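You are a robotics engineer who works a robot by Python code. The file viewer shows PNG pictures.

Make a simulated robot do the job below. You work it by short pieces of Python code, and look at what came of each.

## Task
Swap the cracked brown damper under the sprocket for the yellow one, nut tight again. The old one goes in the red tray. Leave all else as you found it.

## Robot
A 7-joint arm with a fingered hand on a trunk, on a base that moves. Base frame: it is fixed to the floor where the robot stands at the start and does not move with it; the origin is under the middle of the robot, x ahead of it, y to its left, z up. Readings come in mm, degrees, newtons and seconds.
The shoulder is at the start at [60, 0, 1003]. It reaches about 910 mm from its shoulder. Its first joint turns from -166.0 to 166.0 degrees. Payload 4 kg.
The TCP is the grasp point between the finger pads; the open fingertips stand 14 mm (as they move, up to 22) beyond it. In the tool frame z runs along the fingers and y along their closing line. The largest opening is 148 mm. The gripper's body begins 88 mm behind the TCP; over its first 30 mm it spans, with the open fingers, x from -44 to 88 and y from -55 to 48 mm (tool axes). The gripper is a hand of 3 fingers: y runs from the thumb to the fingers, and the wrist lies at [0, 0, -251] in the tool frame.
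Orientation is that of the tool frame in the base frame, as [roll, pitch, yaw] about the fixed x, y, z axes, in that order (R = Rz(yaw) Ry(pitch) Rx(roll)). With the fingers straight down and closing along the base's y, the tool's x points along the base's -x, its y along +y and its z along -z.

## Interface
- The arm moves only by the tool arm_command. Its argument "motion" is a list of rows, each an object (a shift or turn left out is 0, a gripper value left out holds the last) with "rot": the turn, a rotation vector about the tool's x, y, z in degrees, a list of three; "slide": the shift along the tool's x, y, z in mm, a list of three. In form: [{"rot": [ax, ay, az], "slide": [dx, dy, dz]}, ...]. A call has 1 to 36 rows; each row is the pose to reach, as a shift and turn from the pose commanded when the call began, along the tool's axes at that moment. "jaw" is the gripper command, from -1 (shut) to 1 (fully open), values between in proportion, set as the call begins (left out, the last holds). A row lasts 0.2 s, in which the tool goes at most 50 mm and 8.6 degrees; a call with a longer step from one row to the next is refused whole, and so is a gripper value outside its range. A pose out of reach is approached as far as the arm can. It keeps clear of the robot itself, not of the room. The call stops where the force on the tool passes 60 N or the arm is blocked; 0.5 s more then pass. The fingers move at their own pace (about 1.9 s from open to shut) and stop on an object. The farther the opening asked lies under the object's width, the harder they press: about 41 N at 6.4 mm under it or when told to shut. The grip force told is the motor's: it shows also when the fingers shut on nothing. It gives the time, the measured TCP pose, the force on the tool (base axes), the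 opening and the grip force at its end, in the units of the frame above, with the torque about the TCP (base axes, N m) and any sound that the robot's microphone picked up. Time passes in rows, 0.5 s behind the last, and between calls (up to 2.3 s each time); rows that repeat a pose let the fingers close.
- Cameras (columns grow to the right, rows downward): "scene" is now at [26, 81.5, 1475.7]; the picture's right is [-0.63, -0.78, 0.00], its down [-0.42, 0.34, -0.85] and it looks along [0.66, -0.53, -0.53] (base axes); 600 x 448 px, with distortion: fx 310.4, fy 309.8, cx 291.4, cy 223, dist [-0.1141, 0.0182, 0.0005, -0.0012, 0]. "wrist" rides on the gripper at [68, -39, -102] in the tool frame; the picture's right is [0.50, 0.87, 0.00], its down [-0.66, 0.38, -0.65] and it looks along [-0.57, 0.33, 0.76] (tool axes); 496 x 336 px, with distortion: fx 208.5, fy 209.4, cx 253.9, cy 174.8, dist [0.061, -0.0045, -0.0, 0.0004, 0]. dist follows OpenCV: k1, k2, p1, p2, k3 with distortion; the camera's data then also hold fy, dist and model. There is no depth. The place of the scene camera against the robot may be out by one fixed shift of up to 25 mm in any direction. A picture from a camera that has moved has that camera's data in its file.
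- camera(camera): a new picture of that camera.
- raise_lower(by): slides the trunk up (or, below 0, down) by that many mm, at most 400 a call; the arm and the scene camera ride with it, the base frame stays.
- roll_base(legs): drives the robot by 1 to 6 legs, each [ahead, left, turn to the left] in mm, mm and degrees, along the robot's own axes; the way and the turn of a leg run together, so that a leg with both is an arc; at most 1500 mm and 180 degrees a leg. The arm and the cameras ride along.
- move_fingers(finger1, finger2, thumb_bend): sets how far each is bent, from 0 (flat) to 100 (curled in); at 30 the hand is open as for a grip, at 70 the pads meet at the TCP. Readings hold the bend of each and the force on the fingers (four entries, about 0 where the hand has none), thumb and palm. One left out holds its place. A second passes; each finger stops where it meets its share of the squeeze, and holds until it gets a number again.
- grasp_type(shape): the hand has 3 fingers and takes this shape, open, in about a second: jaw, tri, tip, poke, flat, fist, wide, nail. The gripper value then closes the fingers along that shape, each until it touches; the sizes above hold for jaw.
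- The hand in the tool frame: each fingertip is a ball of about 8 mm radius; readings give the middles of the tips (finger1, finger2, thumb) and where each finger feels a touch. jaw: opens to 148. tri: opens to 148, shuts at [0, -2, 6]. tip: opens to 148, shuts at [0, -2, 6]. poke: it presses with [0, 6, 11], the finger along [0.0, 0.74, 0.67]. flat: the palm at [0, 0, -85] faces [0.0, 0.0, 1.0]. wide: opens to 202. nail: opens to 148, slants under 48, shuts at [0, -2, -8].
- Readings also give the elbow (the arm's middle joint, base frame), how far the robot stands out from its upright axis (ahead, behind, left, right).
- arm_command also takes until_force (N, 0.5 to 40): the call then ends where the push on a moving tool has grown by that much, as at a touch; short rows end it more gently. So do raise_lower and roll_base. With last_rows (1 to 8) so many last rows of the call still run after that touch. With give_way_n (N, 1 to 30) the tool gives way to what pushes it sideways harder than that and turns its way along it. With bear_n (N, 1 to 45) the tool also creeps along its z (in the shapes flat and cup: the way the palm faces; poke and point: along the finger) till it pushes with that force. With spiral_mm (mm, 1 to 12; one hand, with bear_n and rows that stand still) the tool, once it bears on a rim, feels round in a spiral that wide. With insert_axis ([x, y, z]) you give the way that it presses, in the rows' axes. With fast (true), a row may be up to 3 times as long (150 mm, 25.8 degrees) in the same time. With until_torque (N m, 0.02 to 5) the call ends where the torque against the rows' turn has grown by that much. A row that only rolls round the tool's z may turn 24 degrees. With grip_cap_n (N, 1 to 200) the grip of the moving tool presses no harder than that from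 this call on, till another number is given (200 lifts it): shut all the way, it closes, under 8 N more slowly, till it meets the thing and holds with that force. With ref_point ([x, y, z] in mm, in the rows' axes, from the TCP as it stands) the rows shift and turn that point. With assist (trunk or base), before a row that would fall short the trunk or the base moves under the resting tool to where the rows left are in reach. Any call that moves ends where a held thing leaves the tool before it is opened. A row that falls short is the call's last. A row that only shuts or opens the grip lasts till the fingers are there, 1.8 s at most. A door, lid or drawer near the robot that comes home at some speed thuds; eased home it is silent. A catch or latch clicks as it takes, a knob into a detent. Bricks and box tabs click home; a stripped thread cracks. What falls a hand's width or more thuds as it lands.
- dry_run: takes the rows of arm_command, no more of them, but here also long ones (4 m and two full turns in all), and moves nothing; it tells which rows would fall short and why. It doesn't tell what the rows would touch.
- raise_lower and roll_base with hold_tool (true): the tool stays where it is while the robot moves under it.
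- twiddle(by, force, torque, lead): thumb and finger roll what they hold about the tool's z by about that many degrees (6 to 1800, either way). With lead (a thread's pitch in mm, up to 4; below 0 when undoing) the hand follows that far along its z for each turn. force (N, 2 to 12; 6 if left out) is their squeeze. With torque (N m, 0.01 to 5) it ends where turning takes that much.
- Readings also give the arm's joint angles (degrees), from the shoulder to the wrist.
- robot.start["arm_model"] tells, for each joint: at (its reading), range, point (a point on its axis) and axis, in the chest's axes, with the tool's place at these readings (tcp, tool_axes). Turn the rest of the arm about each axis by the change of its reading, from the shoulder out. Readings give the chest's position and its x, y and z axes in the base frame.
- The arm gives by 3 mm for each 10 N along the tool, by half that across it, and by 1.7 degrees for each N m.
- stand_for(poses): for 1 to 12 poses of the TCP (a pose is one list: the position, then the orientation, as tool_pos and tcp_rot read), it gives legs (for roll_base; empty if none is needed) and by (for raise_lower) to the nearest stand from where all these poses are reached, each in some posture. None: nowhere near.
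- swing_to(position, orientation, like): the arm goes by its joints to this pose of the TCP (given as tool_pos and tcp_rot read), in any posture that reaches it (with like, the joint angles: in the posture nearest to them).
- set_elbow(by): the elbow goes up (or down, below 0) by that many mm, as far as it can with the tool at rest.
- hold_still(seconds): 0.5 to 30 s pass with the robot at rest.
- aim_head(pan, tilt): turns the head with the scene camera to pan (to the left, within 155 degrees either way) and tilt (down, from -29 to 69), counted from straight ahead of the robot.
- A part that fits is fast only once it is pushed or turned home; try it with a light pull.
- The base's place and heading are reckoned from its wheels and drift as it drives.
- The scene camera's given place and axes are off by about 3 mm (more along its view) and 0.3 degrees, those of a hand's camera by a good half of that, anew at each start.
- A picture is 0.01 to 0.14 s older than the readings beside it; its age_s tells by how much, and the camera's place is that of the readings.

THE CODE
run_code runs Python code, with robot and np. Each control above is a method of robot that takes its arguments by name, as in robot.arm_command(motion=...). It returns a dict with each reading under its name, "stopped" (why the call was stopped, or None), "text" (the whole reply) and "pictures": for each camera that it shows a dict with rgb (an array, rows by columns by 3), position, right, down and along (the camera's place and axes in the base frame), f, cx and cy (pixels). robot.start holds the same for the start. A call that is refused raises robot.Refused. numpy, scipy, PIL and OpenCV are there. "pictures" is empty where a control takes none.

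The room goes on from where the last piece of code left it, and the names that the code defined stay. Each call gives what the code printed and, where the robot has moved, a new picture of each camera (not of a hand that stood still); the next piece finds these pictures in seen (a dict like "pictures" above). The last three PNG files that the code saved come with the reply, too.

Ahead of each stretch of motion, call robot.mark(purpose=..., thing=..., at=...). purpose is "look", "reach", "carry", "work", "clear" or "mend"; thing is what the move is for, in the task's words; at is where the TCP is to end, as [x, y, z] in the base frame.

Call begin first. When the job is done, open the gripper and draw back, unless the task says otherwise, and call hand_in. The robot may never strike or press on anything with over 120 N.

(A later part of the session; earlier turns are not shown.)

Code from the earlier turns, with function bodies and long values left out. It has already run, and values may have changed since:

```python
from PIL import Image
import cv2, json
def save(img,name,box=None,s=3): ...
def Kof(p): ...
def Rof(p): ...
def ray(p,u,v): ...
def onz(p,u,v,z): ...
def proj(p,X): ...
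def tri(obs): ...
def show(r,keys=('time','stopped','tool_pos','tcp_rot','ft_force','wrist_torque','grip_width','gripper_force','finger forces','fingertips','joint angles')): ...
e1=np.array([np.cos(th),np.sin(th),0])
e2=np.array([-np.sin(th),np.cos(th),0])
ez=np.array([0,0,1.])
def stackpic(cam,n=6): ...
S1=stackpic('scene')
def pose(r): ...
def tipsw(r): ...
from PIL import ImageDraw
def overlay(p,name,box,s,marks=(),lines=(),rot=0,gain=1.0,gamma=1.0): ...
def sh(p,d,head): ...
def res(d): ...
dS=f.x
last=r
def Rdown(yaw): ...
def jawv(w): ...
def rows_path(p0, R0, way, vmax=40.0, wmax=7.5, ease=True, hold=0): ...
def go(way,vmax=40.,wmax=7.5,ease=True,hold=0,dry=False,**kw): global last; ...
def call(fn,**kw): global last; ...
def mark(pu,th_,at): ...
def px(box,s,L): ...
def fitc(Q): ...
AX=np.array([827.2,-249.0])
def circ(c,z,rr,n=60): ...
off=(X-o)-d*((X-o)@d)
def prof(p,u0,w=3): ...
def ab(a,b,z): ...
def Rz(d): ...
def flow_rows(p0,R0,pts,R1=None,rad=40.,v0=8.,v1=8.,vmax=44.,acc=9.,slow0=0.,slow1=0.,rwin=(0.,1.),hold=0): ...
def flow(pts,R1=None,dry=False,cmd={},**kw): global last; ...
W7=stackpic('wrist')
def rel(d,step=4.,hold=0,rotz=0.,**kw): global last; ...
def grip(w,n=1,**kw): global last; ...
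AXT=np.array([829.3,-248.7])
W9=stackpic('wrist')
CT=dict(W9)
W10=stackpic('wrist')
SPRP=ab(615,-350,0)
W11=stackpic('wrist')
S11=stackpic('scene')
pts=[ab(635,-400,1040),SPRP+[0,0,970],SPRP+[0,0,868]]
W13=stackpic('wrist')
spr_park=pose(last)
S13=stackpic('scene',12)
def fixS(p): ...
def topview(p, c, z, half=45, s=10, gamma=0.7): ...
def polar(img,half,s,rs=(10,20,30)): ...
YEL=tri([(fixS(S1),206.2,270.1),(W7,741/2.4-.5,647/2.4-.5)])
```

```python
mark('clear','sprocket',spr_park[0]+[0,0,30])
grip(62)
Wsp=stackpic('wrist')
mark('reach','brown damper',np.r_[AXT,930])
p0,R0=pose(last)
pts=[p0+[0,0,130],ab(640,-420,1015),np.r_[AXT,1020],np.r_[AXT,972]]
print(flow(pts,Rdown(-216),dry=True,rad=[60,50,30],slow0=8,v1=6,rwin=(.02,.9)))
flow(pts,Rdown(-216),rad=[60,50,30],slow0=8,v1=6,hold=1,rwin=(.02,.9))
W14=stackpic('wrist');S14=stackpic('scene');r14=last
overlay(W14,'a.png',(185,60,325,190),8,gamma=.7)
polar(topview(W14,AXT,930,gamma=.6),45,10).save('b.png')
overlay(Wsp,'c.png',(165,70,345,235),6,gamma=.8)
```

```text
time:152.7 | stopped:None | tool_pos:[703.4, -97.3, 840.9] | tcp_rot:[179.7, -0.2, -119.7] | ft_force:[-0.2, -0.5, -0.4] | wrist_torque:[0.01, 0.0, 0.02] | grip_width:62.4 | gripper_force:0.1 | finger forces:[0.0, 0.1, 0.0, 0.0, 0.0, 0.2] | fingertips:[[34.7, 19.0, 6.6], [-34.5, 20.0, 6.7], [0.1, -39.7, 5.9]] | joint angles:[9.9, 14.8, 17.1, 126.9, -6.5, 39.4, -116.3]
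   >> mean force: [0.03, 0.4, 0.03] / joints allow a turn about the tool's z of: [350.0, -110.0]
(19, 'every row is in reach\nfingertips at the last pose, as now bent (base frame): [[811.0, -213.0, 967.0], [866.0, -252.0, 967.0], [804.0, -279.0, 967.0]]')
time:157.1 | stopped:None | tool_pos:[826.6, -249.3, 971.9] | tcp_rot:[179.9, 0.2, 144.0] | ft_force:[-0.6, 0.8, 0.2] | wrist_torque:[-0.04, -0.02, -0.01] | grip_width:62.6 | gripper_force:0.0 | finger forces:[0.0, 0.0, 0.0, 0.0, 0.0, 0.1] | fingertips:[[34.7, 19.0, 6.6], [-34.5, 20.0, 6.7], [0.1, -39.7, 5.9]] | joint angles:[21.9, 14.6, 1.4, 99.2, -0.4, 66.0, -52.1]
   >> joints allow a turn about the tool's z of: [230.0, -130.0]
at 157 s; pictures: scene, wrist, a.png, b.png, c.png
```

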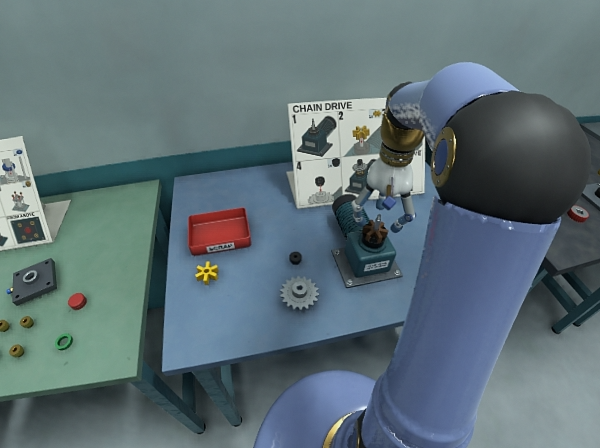

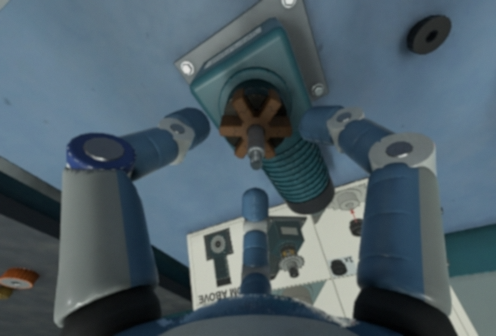

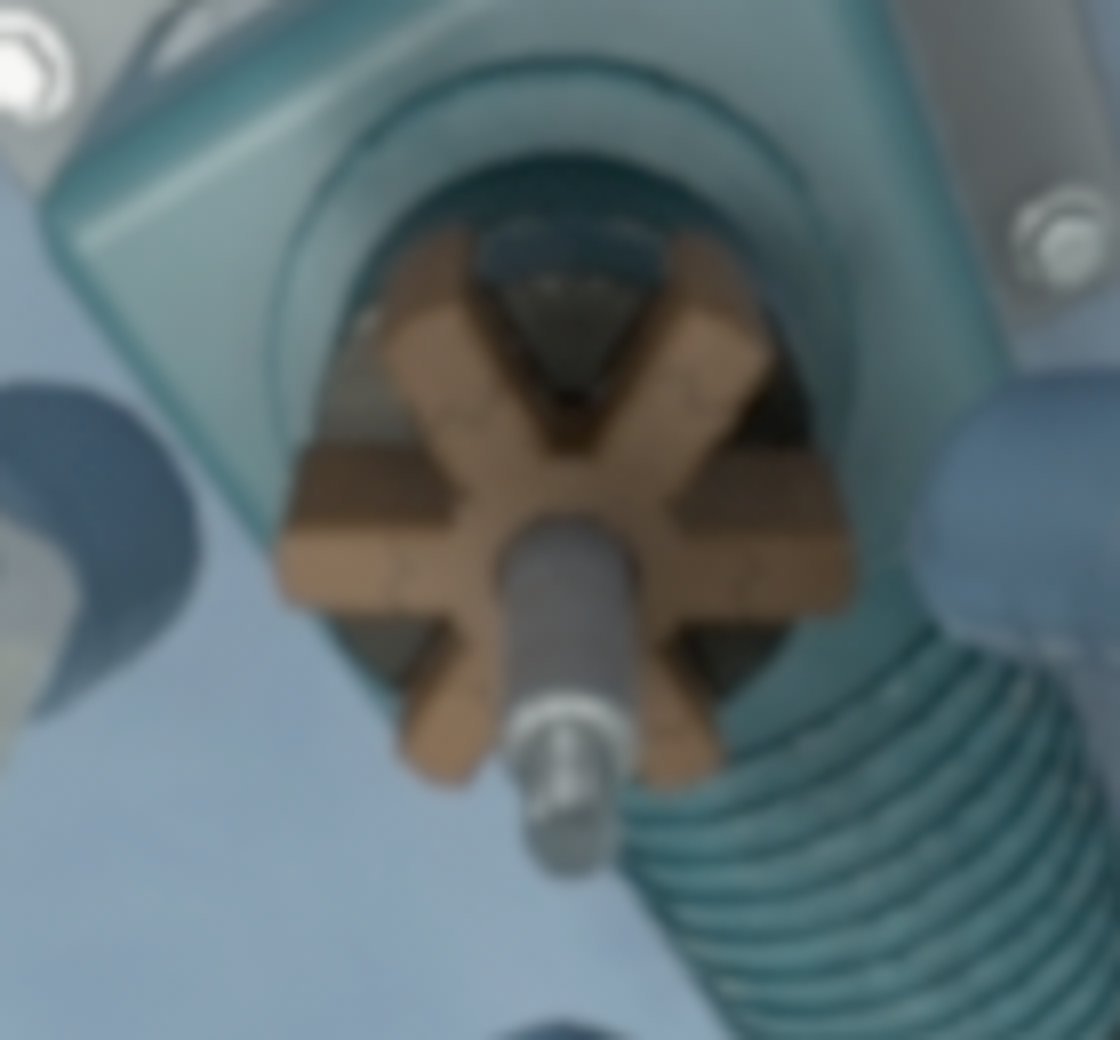

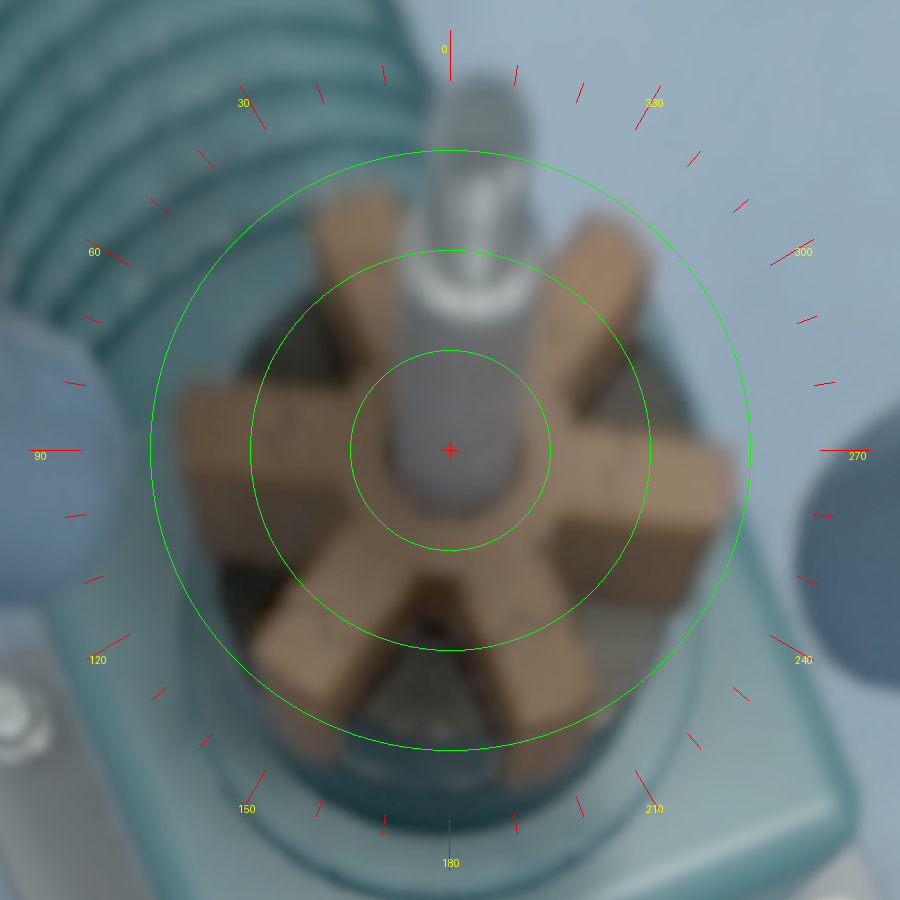

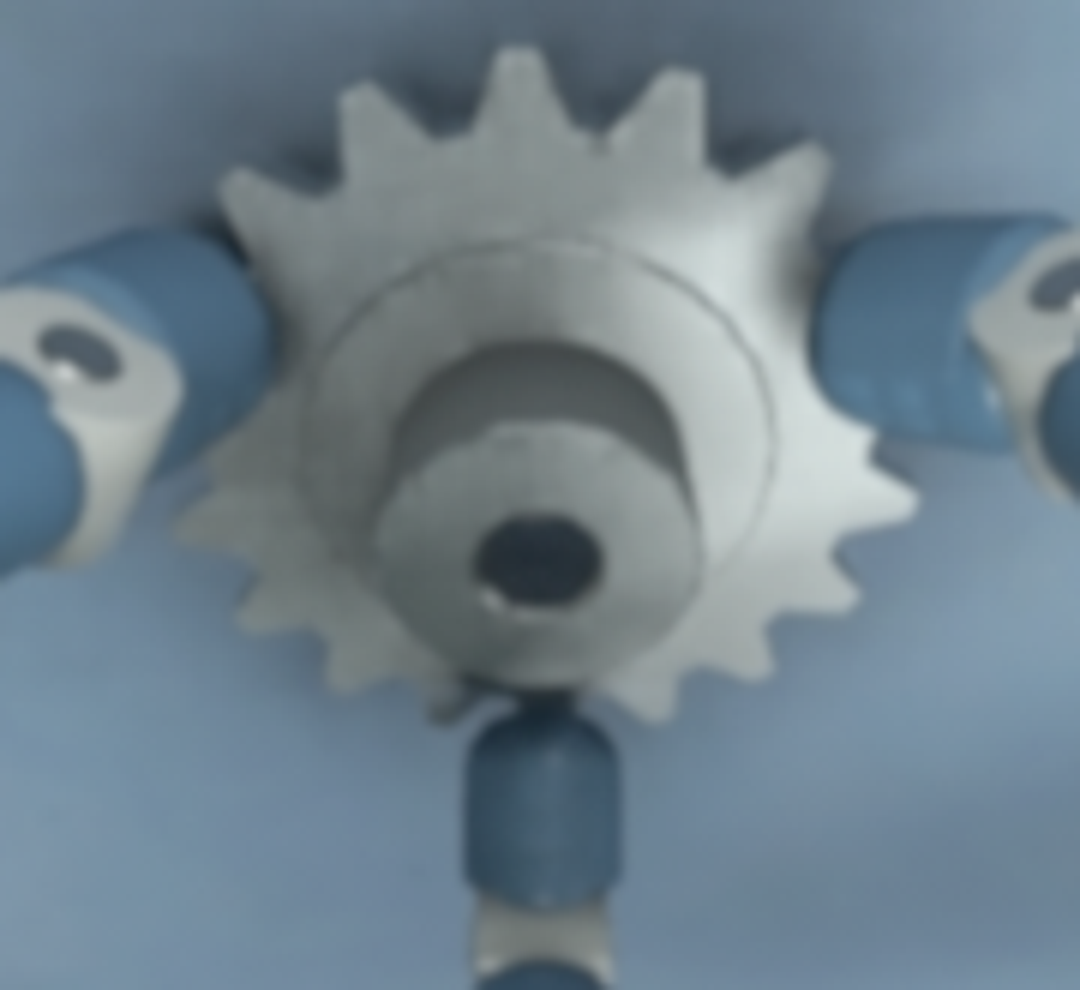

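```python
tip10=px((165,70),6,[(543,632)])[0];tip14=px((185,60),8,[(570,843)])[0]
for z in (-18,-16,-14,-12): print('ref',z,onz(CT,*tip10,z))
print(W10['position'],W9['position'],W14['position'])
for z in (-4,-2,0): print('now',z,onz(CT,*tip14,z))
arms=px((185,60),8,[(275,568),(858,572),(422,322),(735,328),(425,778),(700,778)])
for z in (38,40,42,44):
    Q=np.array([onz(CT,*q,z) for q in arms]);c,rr,e=fitc(Q);print(z,c,rr,e,np.degrees(np.arctan2(Q[:,1]-c[1],Q[:,0]-c[0])))
print(tri([(W10,*tip10),(W14,*tip14)]))
```

```text
ref -18 [  4.15  -1.04 -18.  ]
ref -16 [  2.67  -0.16 -16.  ]
ref -14 [  1.18   0.71 -14.  ]
ref -12 [ -0.31   1.59 -12.  ]
[ 829.5 -325.7 1062.2] [ 829.8 -325.5 1062.5] [ 747.5 -241.6 1074.4]
now -4 [ 0.81  1.49 -4.  ]
now -2 [-0.53  2.3  -2.  ]
now 0 [-1.88  3.1  -0.  ]
38 [-0.15  2.02] 27.4 0.19 [-118.01   58.98  -57.24    1.14 -177.77  119.  ]
40 [-1.11  2.6 ] 27.78 0.19 [-118.01   58.98  -57.24    1.14 -177.77  119.  ]
42 [-2.07  3.17] 28.17 0.19 [-118.01   58.98  -57.24    1.14 -177.77  119.  ]
44 [-3.03  3.74] 28.56 0.19 [-118.01   58.98  -57.24    1.14 -177.77  119.  ]
(array([ 828.13, -248.85,  972.8 ]), [0.2, 0.2])
at 157 s; pictures: none, as the robot has not moved
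```

```python
mark('reach','brown damper',np.r_[AXT,930])
p0,R0=pose(last)
flow([p0+[2.5,0.3,-18],p0+[2.5,0.3,-41.5]],Rz(-0.8)@R0,rad=[10],v0=8,v1=5,vmax=14,cmd=dict(jaw=jawv(56)))
W15=stackpic('wrist');r15=last
overlay(W15,'a.png',(165,70,345,235),6,gamma=.7)
if last['stopped'] is None and np.linalg.norm(last['ft_force'])<3:
    grip(0,n=2,grip_cap_n=14)
    W16=stackpic('wrist');r16=last
    overlay(W16,'b.png',(165,70,345,235),6,gamma=.7)
```

```text
time:158.4 | stopped:None | tool_pos:[829.7, -246.6, 930.4] | tcp_rot:[-179.9, 0.0, 143.0] | ft_force:[-0.2, -0.2, 0.2] | wrist_torque:[0.01, -0.01, 0.0] | grip_width:54.8 | gripper_force:0.1 | finger forces:[0.0, 0.0, 0.0, 0.0, 0.1, 0.0] | fingertips:[[30.8, 17.9, 5.5], [-30.6, 17.8, 6.0], [-0.7, -36.2, 6.4]] | joint angles:[21.6, 17.6, 1.3, 102.7, -0.5, 59.7, -50.9]
   >> joints allow a turn about the tool's z of: [270.0, -130.0]
time:160.1 | stopped:None | tool_pos:[829.9, -246.7, 930.6] | tcp_rot:[-179.9, 0.0, 143.0] | ft_force:[-0.6, 0.4, 0.6] | wrist_torque:[0.03, -0.03, -0.03] | grip_width:28.5 | gripper_force:14.2 | finger forces:[4.2, 4.2, 0.0, 0.0, 2.9, 0.0] | fingertips:[[18.4, 10.3, 6.5], [-19.1, 10.4, 5.2], [0.0, -23.0, 5.6]] | joint angles:[21.6, 17.5, 1.3, 102.7, -0.5, 59.7, -50.9]
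   >> mean force: [0.07, -0.17, 0.34] / touch: [[15.2, 10.2, 5.9], [-16.0, 9.9, 5.9], [0.4, -20.6, 5.8]] / joints allow a turn about the tool's z of: [270.0, -130.0]
at 160 s; pictures: scene, wrist, a.png, b.png
```

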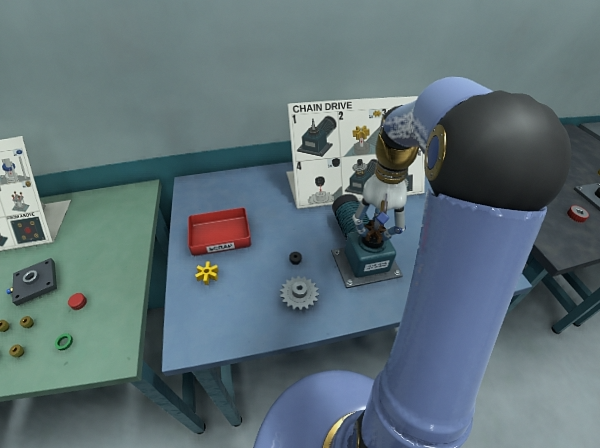

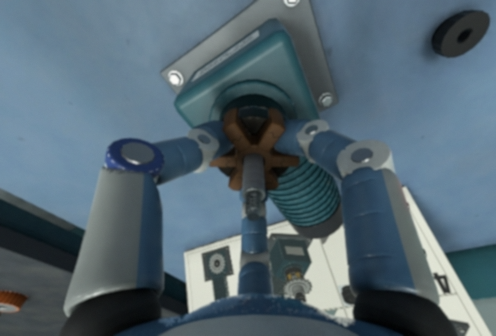

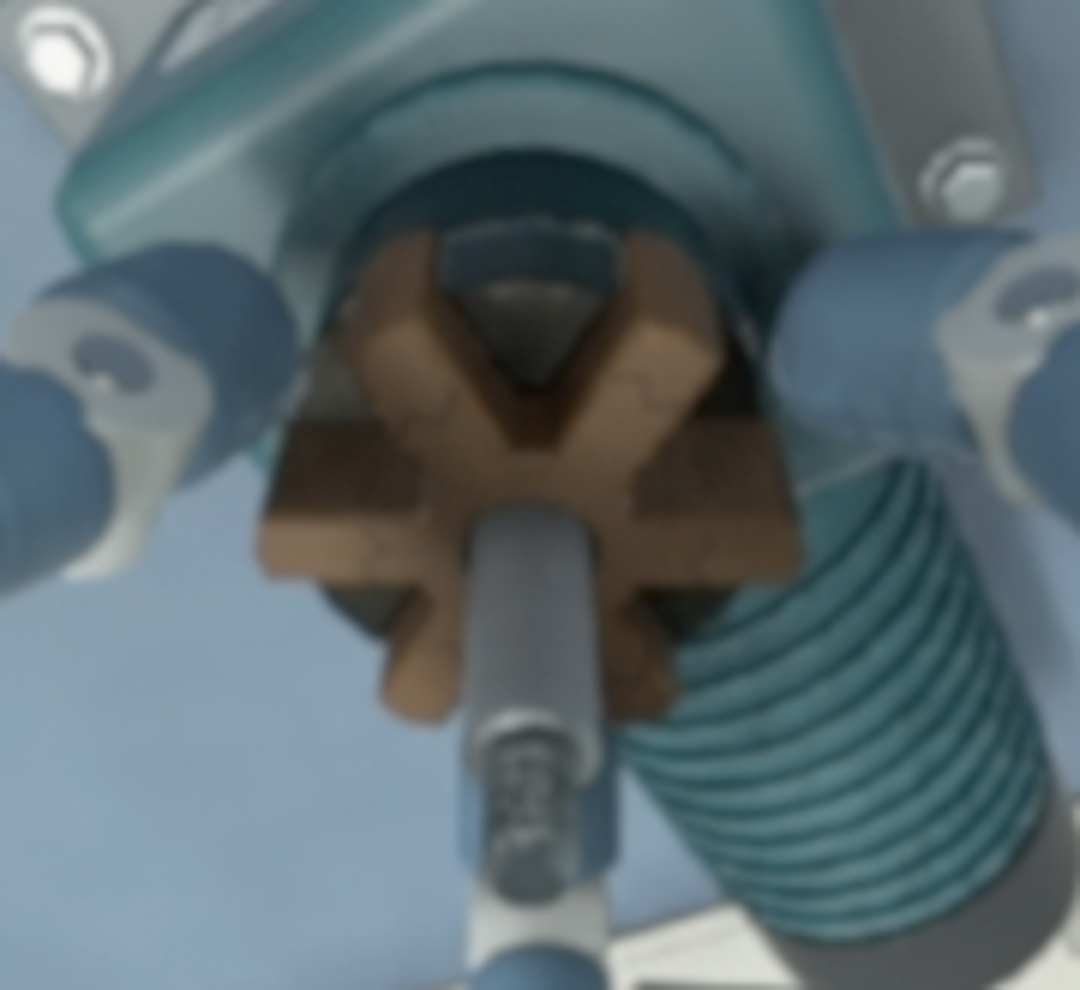

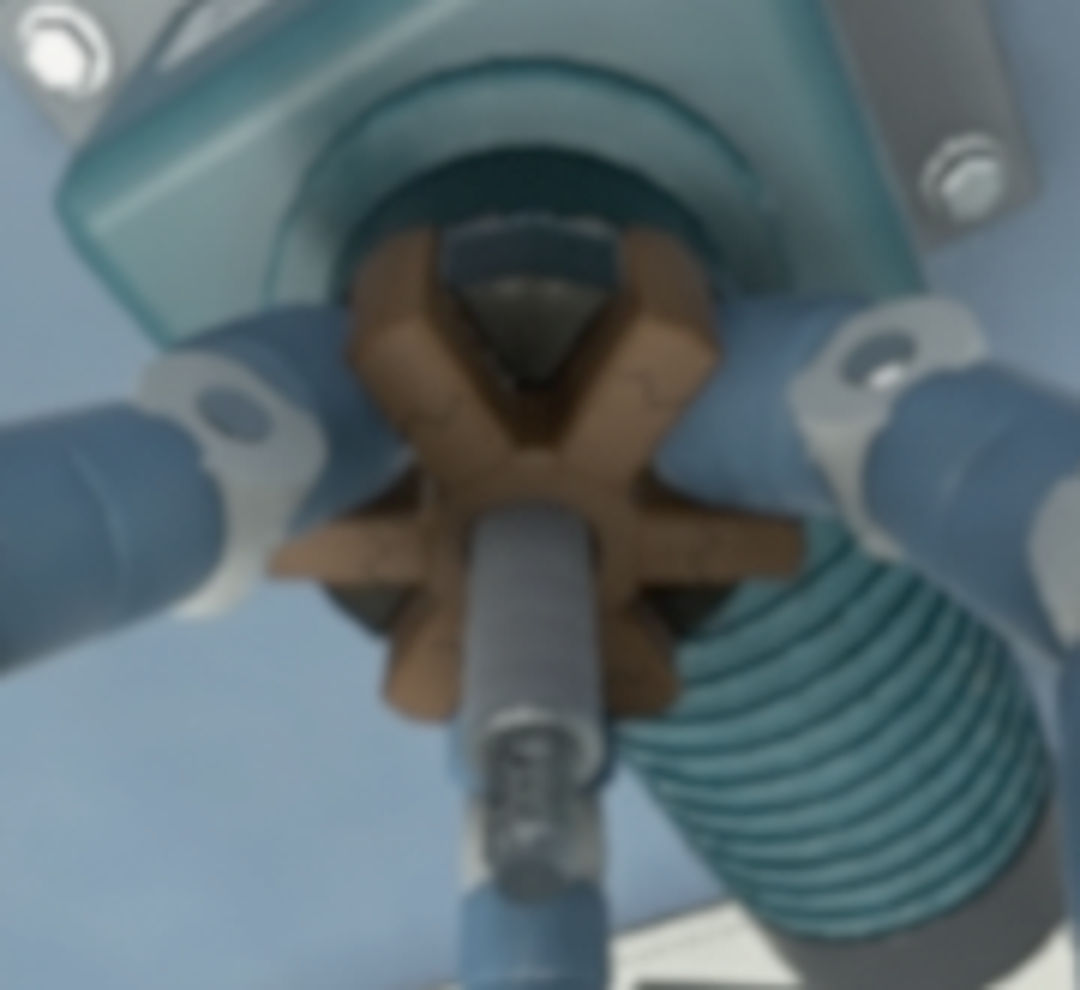

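```python
old_pick=pose(last)
Sx=fixS(S13)
rimS=px((180,200),10,[(88,160),(650,68),(700,370),(92,472)])
botS=px((180,200),10,[(118,558),(712,462)])
for z in (830,835,840): 
    Q=np.array([onz(Sx,*q,z) for q in rimS]);print(z,np.c_[Q@e1,Q@e2].tolist())
Q=np.array([onz(Sx,*q,799) for q in botS]);print(np.c_[Q@e1,Q@e2])
mark('carry','brown damper',ab(820,-195,822))
rel([0,0,76],step=5,until_force=12)
W17=stackpic('wrist');S17=stackpic('scene');r17=last
overlay(W17,'a.png',(165,30,345,235),5,gamma=.7)
overlay(S17,'b.png',(345,165,415,260),11,gamma=.6)
```

```text
830 [[914.5800976502973, -102.96424717952216], [920.4239261481994, -262.0043254785543], [800.502623696093, -263.38405145566156], [796.391041167922, -107.34128363590865]]
835 [[908.9613490012672, -104.28790938533125], [914.755970447832, -261.9888153762835], [795.8444467201223, -263.35692358483186], [791.7674851348166, -108.62808968522852]]
840 [[903.3426003522374, -105.6115715911404], [909.0880147474647, -261.97330527401283], [791.1862697441516, -263.32979571400216], [787.1439291017115, -109.91489573454845]]
[[ 793.48 -106.88]
 [ 795.67 -263.05]]
time:163.7 | stopped:None | tool_pos:[829.3, -247.8, 1007.6] | tcp_rot:[-179.9, 0.0, 143.0] | ft_force:[0.2, 0.2, 0.0] | wrist_torque:[0.01, -0.03, -0.05] | grip_width:25.6 | gripper_force:14.0 | finger forces:[19.5, 18.2, 0.0, 0.1, 7.7, 0.1] | fingertips:[[15.3, 9.1, 4.9], [-16.2, 9.1, 5.7], [0.2, -16.8, 3.7]] | joint angles:[21.6, 13.6, 1.2, 94.0, -0.3, 72.3, -51.1]
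   >> touch: [[12.4, 9.6, 10.0], [-13.7, 9.0, 10.0], [-0.3, -14.8, 5.1]] / joints allow a turn about the tool's z of: [230.0, -130.0]
at 164 s; pictures: scene, wrist, a.png, b.png
```

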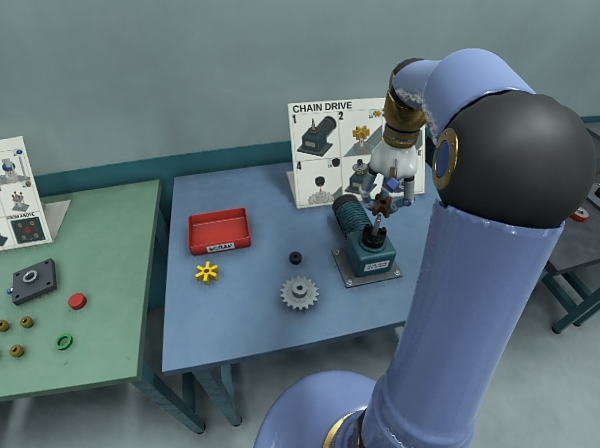

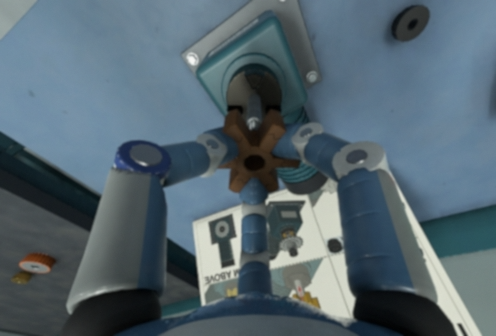

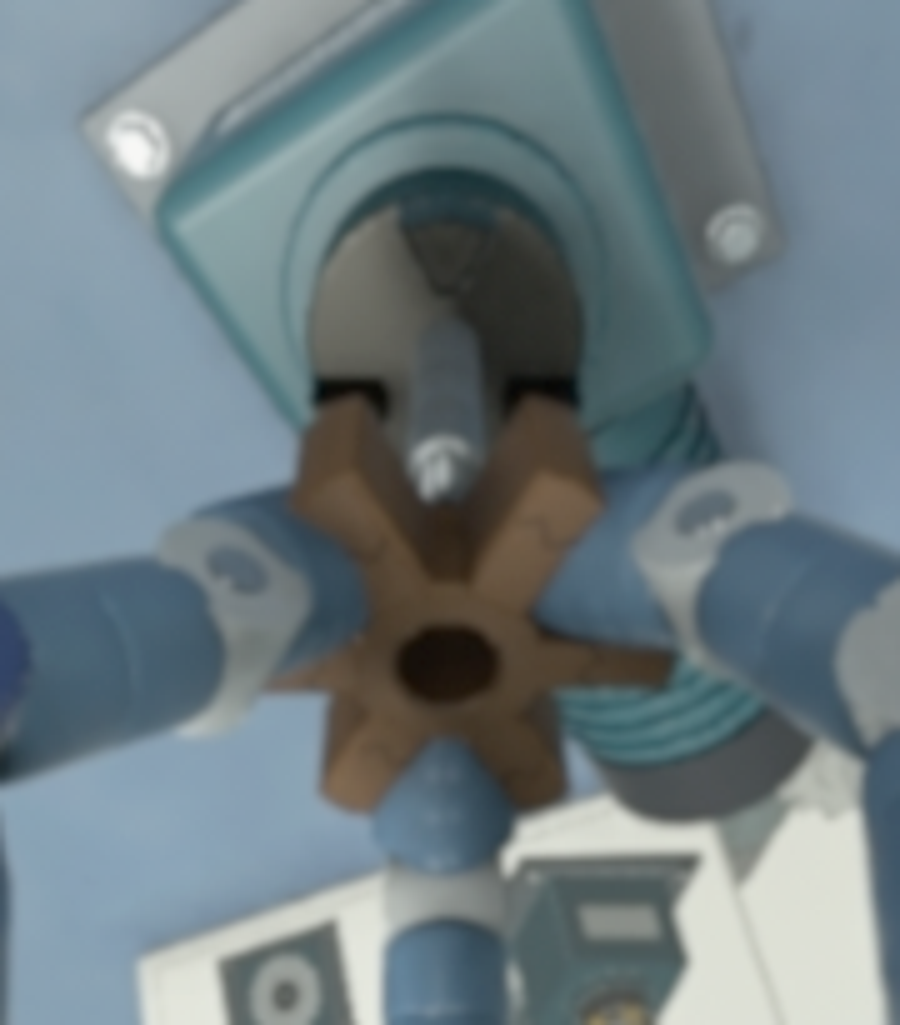

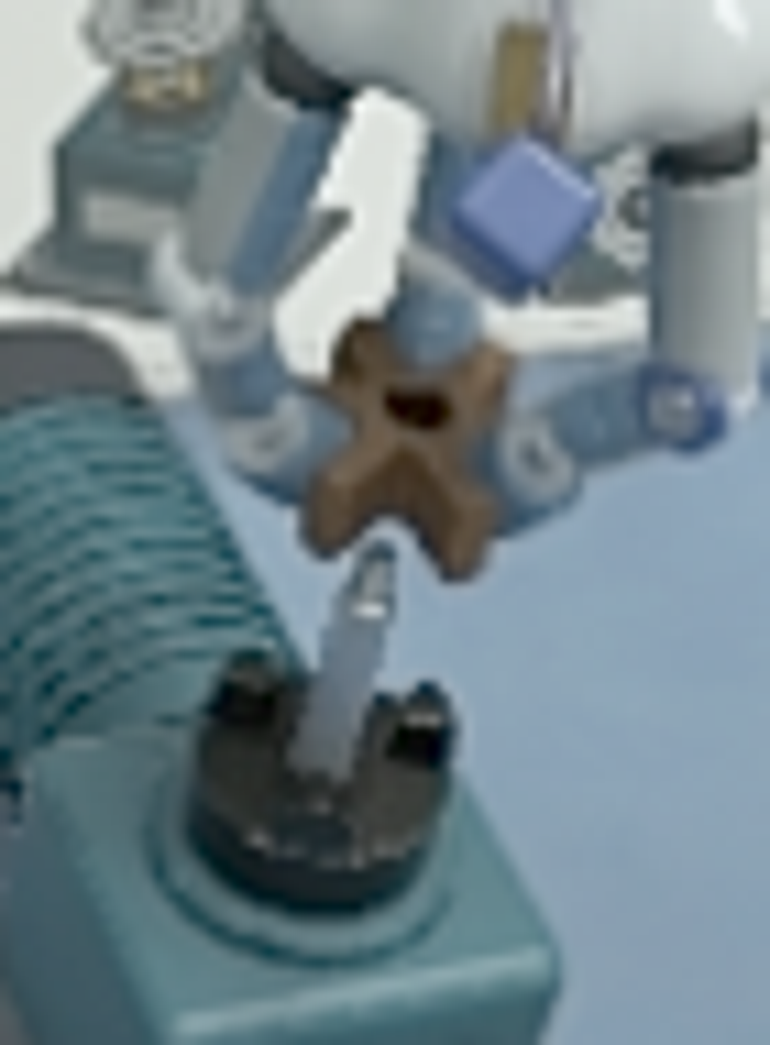

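```python
TR=ab(848,-200,0)
mark('carry','brown damper',TR+[0,0,821])
pts=[ab(730,-430,1012),TR+[0,0,975],TR+[0,0,848]]
print(flow(pts,Rdown(136),dry=True,rad=[60,80],vmax=42))
flow(pts,Rdown(136),rad=[60,80],vmax=42,acc=8,hold=1)
W18=stackpic('wrist');S18=stackpic('scene');r18=last
overlay(W18,'a.png',(0,0,496,336),2.4,gamma=.8)
overlay(S18,'b.png',(165,170,285,295),8,gamma=.8)
```

```text
(15, 'every row is in reach\nfingertips at the last pose, as now bent (base frame): [[857.0, 147.0, 843.0], [881.0, 124.0, 843.0], [851.0, 117.0, 844.0]]')
time:167.2 | stopped:None | tool_pos:[859.9, 129.3, 849.6] | tcp_rot:[179.7, 0.3, 135.8] | ft_force:[-0.6, -0.7, -0.3] | wrist_torque:[0.0, -0.01, -0.04] | grip_width:24.0 | gripper_force:14.4 | finger forces:[21.6, 21.0, 0.1, 0.1, 5.4, 0.0] | fingertips:[[15.6, 7.9, 4.8], [-16.2, 9.1, 5.7], [0.2, -16.8, 3.7]] | joint angles:[-14.2, 52.8, 7.4, 57.7, -6.6, 69.5, -2.6]
   >> touch: [[13.0, 10.2, 10.2], [-14.0, 8.9, 10.0], [0.3, -15.2, 3.5]] / joints allow a turn about the tool's z of: [190.0, -190.0]
at 167 s; pictures: scene, wrist, a.png, b.png
```

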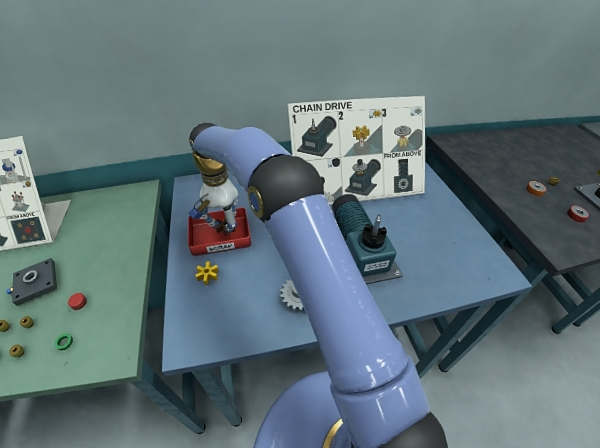

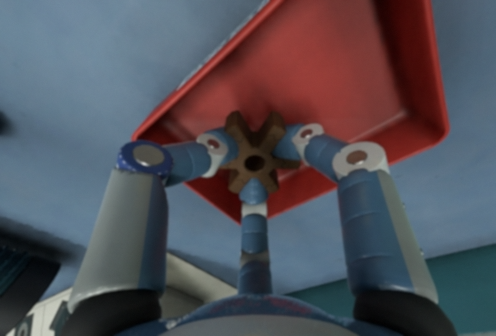

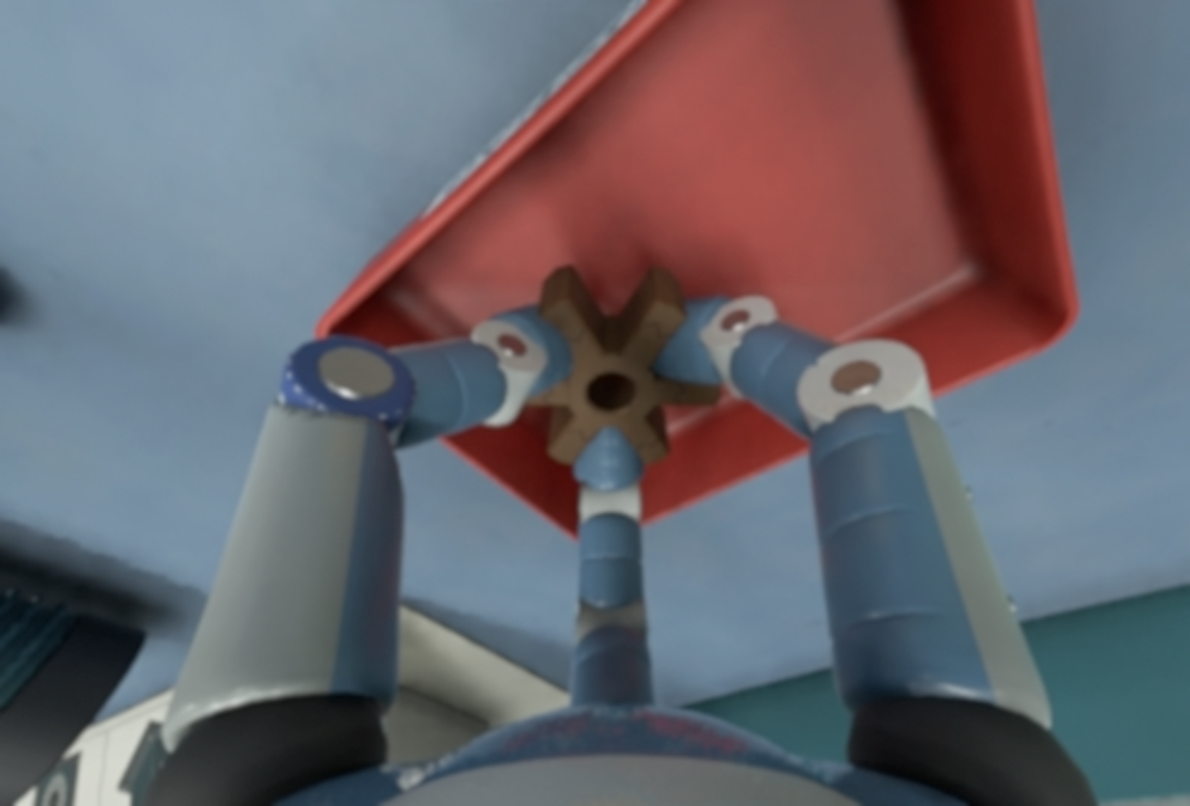

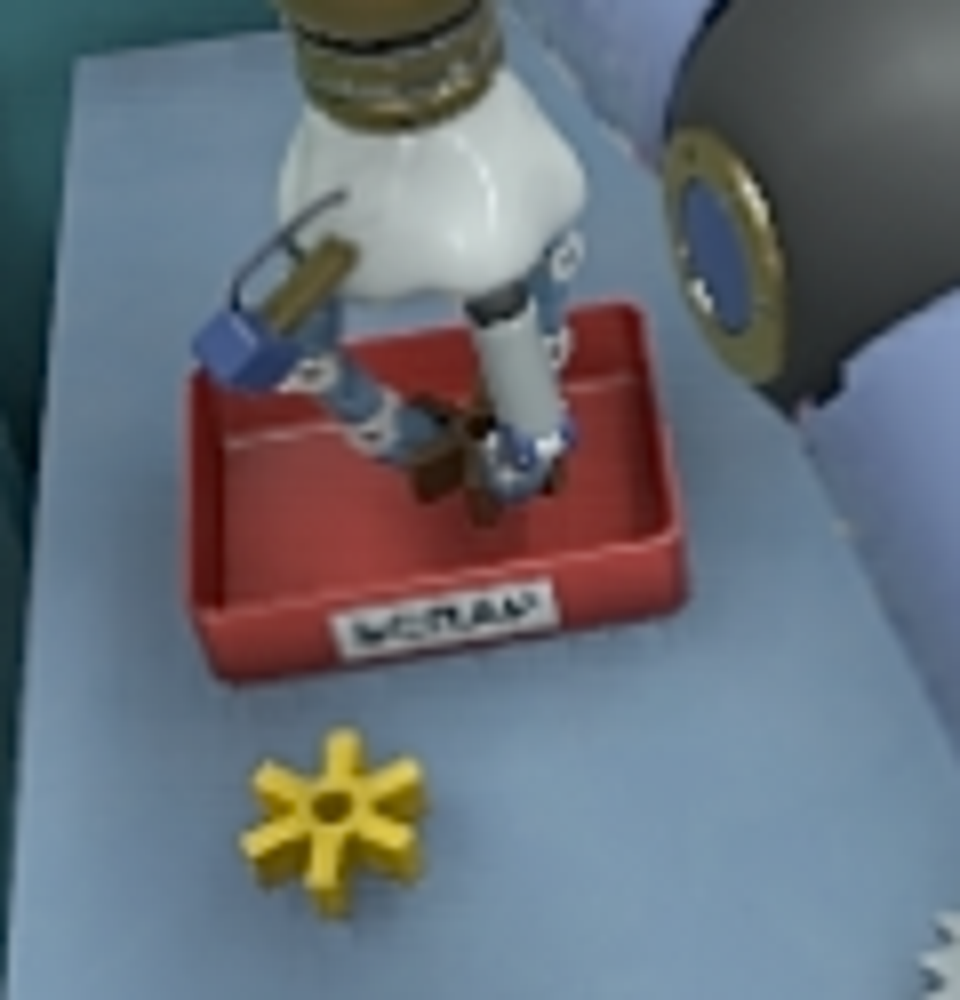

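```python
cs=px((0,0),2.4,[(318,333),(1072,325),(660,0),(1025,0),(950,390),(680,505)])
p0,R0=pose(last)
for z in (832,836):
    Q=np.array([onz(W18,*q,z) for q in cs]);print(z,np.round(np.c_[Q@e1,Q@e2],1).tolist())
print(p0@e1,p0@e2)
rel(6*e1-34*ez,step=3.5,until_force=3)
W19=stackpic('wrist');r19=last
overlay(W19,'a.png',(0,0,496,336),2.4,gamma=.8)
```

```text
832 [[796.3, -257.3], [910.9, -96.9], [792.8, -147.6], [831.3, -97.3], [915.7, -125.9], [915.3, -216.0]]
836 [[795.9, -253.8], [906.6, -98.8], [792.4, -147.8], [829.7, -99.2], [911.2, -126.8], [910.8, -213.8]]
846.4228236715429 -199.2859843739448
time:169.7 | stopped:stopped in row 10: the force on the tool changed by as much as was asked; the commanded pose now lies on the row's line, as far along as the tool got | tool_pos:[867.2, 131.4, 821.7] | tcp_rot:[179.7, 0.2, 135.8] | ft_force:[0.6, 0.5, 1.3] | wrist_torque:[0.05, -0.01, -0.01] | grip_width:25.3 | gripper_force:13.9 | finger forces:[20.3, 18.4, 0.1, 0.1, 10.8, 0.0] | fingertips:[[15.1, 8.5, 5.0], [-17.4, 8.1, 4.7], [-0.4, -17.5, 4.5]] | joint angles:[-14.1, 55.8, 7.2, 57.0, -6.7, 67.2, -2.8]
   >> touch: [[12.7, 7.4, 10.1], [-14.2, 7.1, 9.4], [-0.2, -15.7, 5.6]] / joints allow a turn about the tool's z of: [190.0, -190.0] / stopped in row 10: the force on the tool changed by as much as was asked; the commanded pose now lies on the row's line, as far along as the tool got
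at 170 s; pictures: scene, wrist, a.png
```

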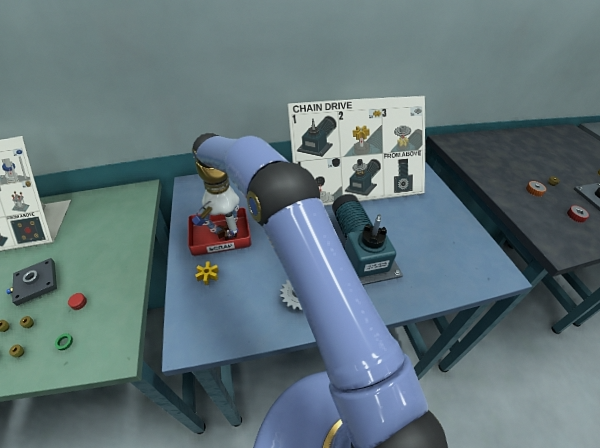

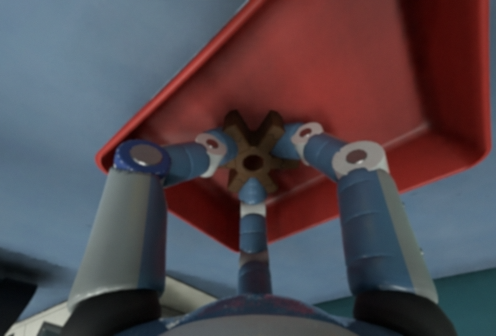

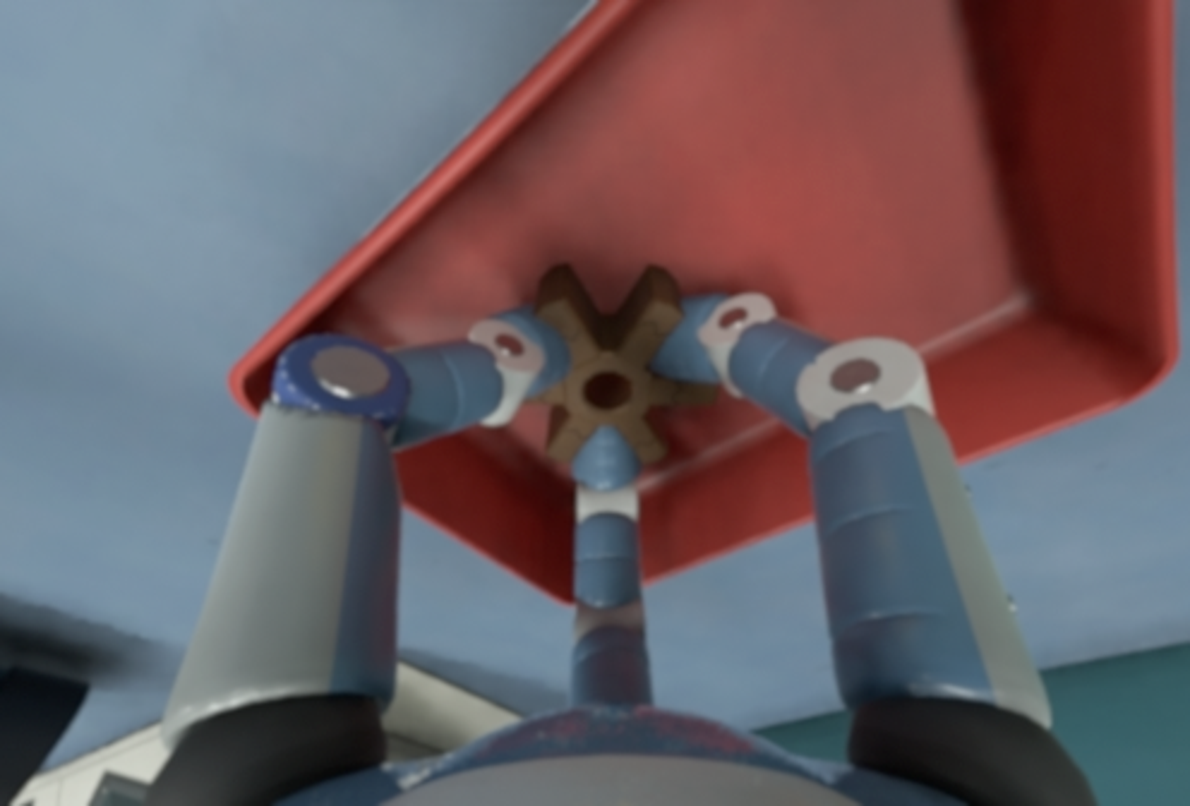

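```python
p0,R0=pose(last)
mark('clear','brown damper',p0+[0,0,50])
grip(40)
Y0=np.array([726.3,130.3,0])
mark('reach','yellow damper',Y0+[0,0,819])
p0,R0=pose(last)
flow([p0+[0,0,68],Y0+[0,0,892],Y0+[0,0,856]],Rdown(133),rad=[35,30],slow0=10,v1=6,hold=1,rwin=(.2,.9))
W20=stackpic('wrist');S20=stackpic('scene');r20=last
overlay(W20,'a.png',(185,60,325,190),8,gamma=.9)
overlay(S20,'b.png',(165,170,285,295),8,gamma=.8)
```

```text
time:171.2 | stopped:None | tool_pos:[867.0, 131.3, 821.4] | tcp_rot:[179.8, 0.2, 135.8] | ft_force:[0.3, -0.5, -1.4] | wrist_torque:[0.01, -0.03, -0.04] | grip_width:41.3 | gripper_force:0.0 | finger forces:[0.1, 0.1, 0.1, 0.0, 0.1, 0.1] | fingertips:[[25.4, 14.3, 6.3], [-24.7, 13.3, 6.2], [-0.5, -27.4, 5.5]] | joint angles:[-14.1, 55.8, 7.2, 57.0, -6.7, 67.3, -2.8]
   >> mean force: [0.29, 0.17, 0.44] / joints allow a turn about the tool's z of: [190.0, -190.0]
time:173.9 | stopped:None | tool_pos:[724.7, 131.1, 855.6] | tcp_rot:[-179.8, 0.2, 133.2] | ft_force:[-0.5, -0.1, 0.2] | wrist_torque:[0.0, 0.0, 0.01] | grip_width:40.7 | gripper_force:0.0 | finger forces:[0.0, 0.1, 0.0, 0.0, 0.1, 0.0] | fingertips:[[25.4, 14.3, 6.3], [-24.7, 13.3, 6.2], [-0.5, -27.4, 5.5]] | joint angles:[-22.0, 35.3, 8.0, 89.0, -5.7, 56.3, 10.7]
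   >> joints allow a turn about the tool's z of: [200.0, -220.0]
at 174 s; pictures: scene, wrist, a.png, b.png
```

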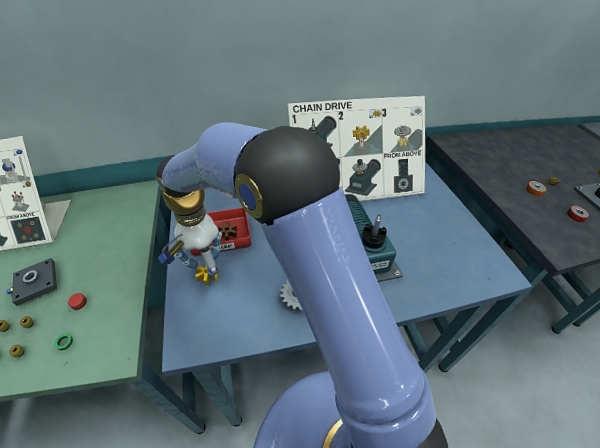

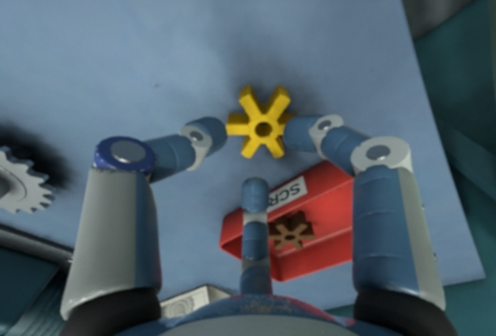

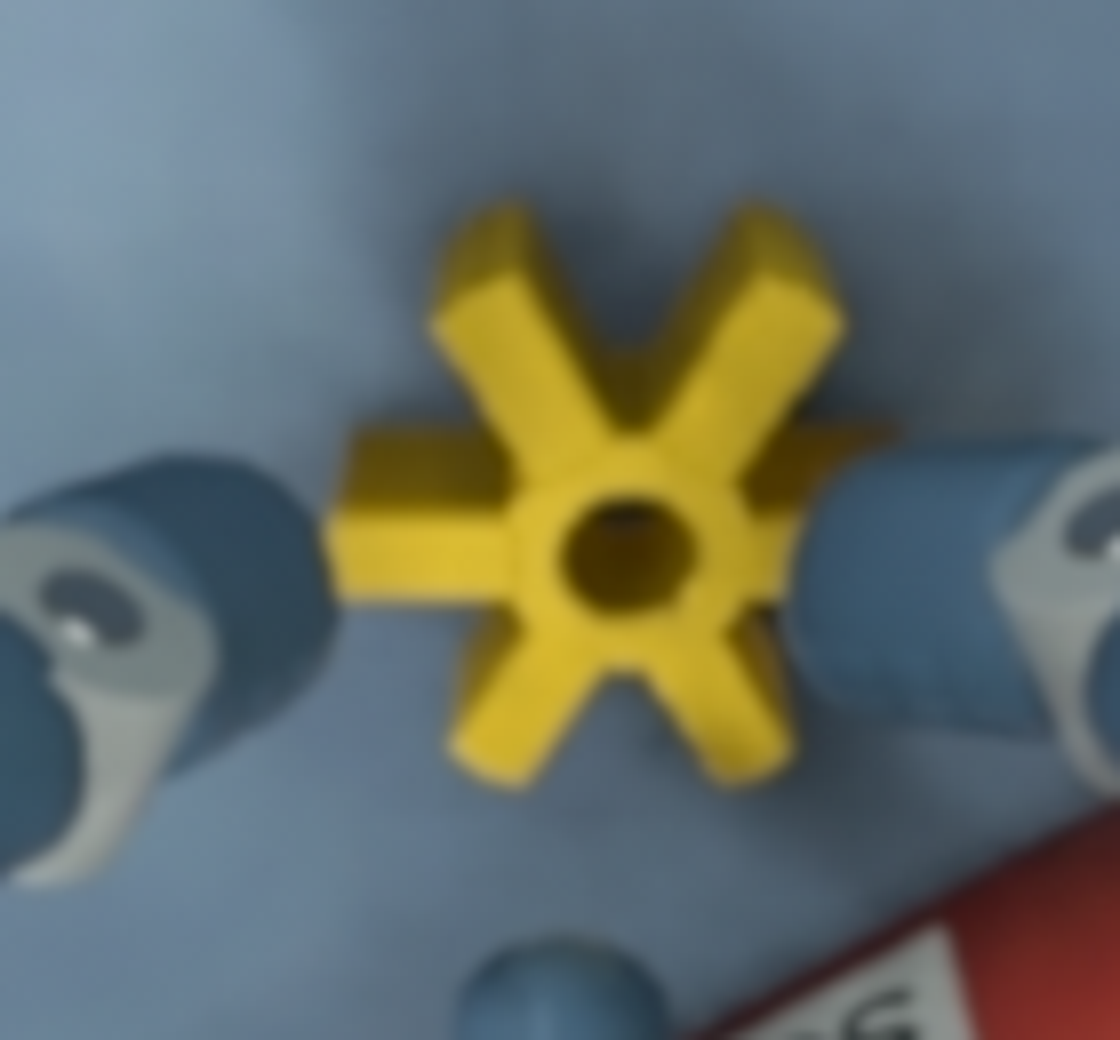

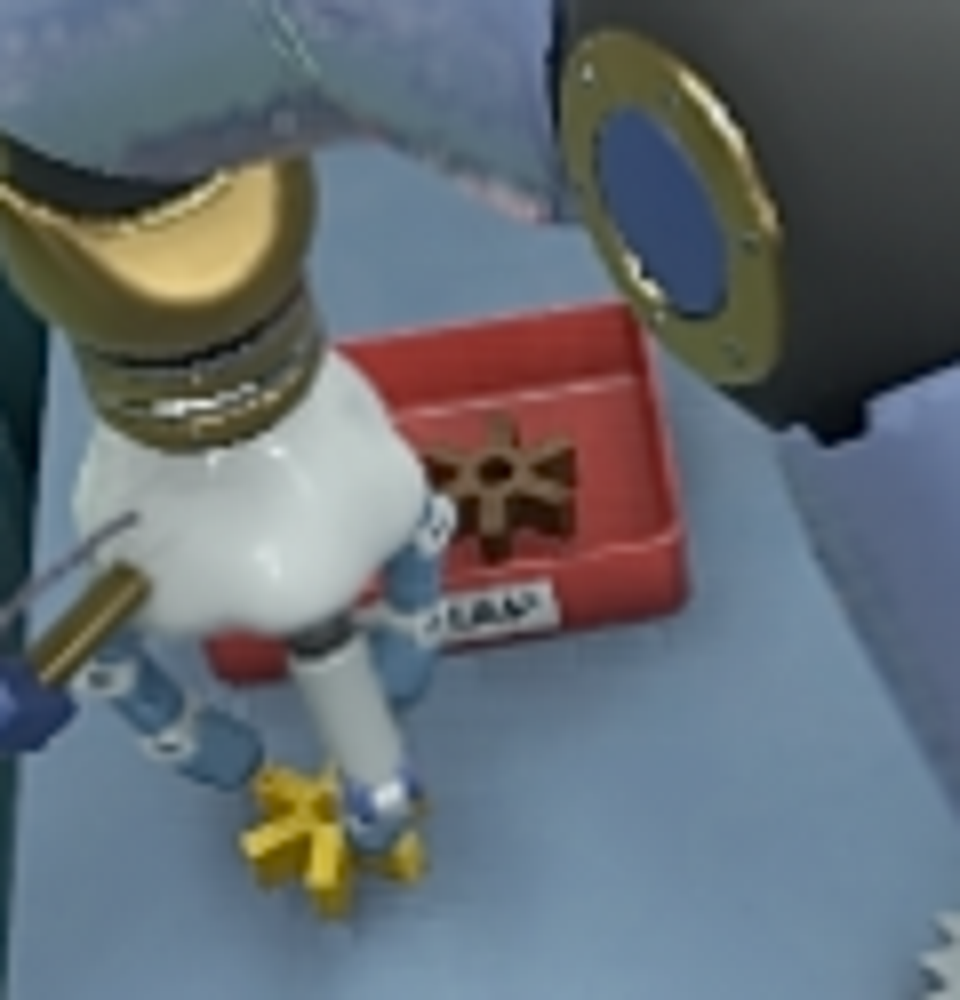

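```python
arms=px((185,60),8,[(328,558),(470,292),(808,290),(482,773),(763,773)]);hole=px((185,60),8,[(628,556)])[0]
for z in (34,36,38,40):
    Q=np.array([onz(CT,*q,z) for q in arms]);c,rr,e=fitc(Q);print(z,c,rr,e,onz(CT,*hole,z),np.degrees(np.arctan2(Q[:,1]-c[1],Q[:,0]-c[0])))
print(tri([(W20,*hole),(W7,741/2.4-.5,647/2.4-.5)]),W20['position'])
```

```text
34 [6.28 5.03] 27.72 0.04 [ 6.45  4.63 34.  ] [-119.74  -59.98   -0.4  -179.    119.48]
36 [5.39 5.66] 28.12 0.04 [ 5.56  5.26 36.  ] [-119.74  -59.98   -0.4  -179.    119.48]
38 [4.49 6.29] 28.53 0.04 [ 4.66  5.89 38.  ] [-119.74  -59.98   -0.4  -179.    119.48]
40 [3.6  6.92] 28.93 0.04 [ 3.77  6.51 40.  ] [-119.74  -59.98   -0.4  -179.    119.48]
(array([724.52, 137.17, 817.83]), [0.0, 0.0]) [648.6 153.5 959.1]
at 174 s; pictures: none, as the robot has not moved
```

```python
p0,R0=pose(last);d=R0@np.array([4.7,4.6,0]);print(d)
mark('reach','yellow damper',p0+d+[0,0,-36.5])
flow([p0+d+[0,0,-14],p0+d+[0,0,-36.5]],Rdown(133.1),rad=[8],v0=8,v1=5,vmax=12,cmd=dict(jaw=jawv(48)))
W21=stackpic('wrist');r21=last
overlay(W21,'a.png',(165,70,345,235),6,gamma=.9)
if last['stopped'] is None and np.linalg.norm(last['ft_force'])<3:
    grip(0,n=3,grip_cap_n=9)
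    W22=stackpic('wrist');r22=last
    overlay(W22,'b.png',(165,70,345,235),6,gamma=.9)
```

```text
[ 0.14  6.57 -0.03]
time:175.2 | stopped:None | tool_pos:[726.9, 137.6, 819.0] | tcp_rot:[179.9, -0.2, 133.2] | ft_force:[0.6, 0.3, -0.7] | wrist_torque:[-0.01, -0.02, -0.03] | grip_width:48.1 | gripper_force:0.0 | finger forces:[0.0, 0.0, 0.0, 0.0, 0.0, 0.1] | fingertips:[[27.9, 15.8, 6.2], [-28.1, 16.0, 5.8], [0.4, -31.9, 5.7]] | joint angles:[-22.3, 39.2, 7.8, 89.6, -6.0, 51.5, 11.1]
   >> joints allow a turn about the tool's z of: [200.0, -220.0]
time:176.7 | stopped:None | tool_pos:[726.9, 137.7, 819.1] | tcp_rot:[179.9, -0.2, 133.2] | ft_force:[-0.4, -0.1, -0.4] | wrist_torque:[0.02, 0.01, -0.03] | grip_width:28.0 | gripper_force:8.9 | finger forces:[7.8, 7.1, 0.0, 0.1, 4.2, 0.0] | fingertips:[[15.6, 9.3, 3.8], [-17.0, 7.9, 4.4], [-0.8, -18.4, 4.5]] | joint angles:[-22.3, 39.1, 7.8, 89.7, -6.0, 51.5, 11.1]
   >> mean force: [-0.01, 0.04, 0.25] / touch: [[14.0, 7.4, 7.6], [-12.9, 7.9, 7.8], [0.4, -14.7, 4.6]] / joints allow a turn about the tool's z of: [200.0, -220.0]
at 177 s; pictures: scene, wrist, a.png, b.png
```

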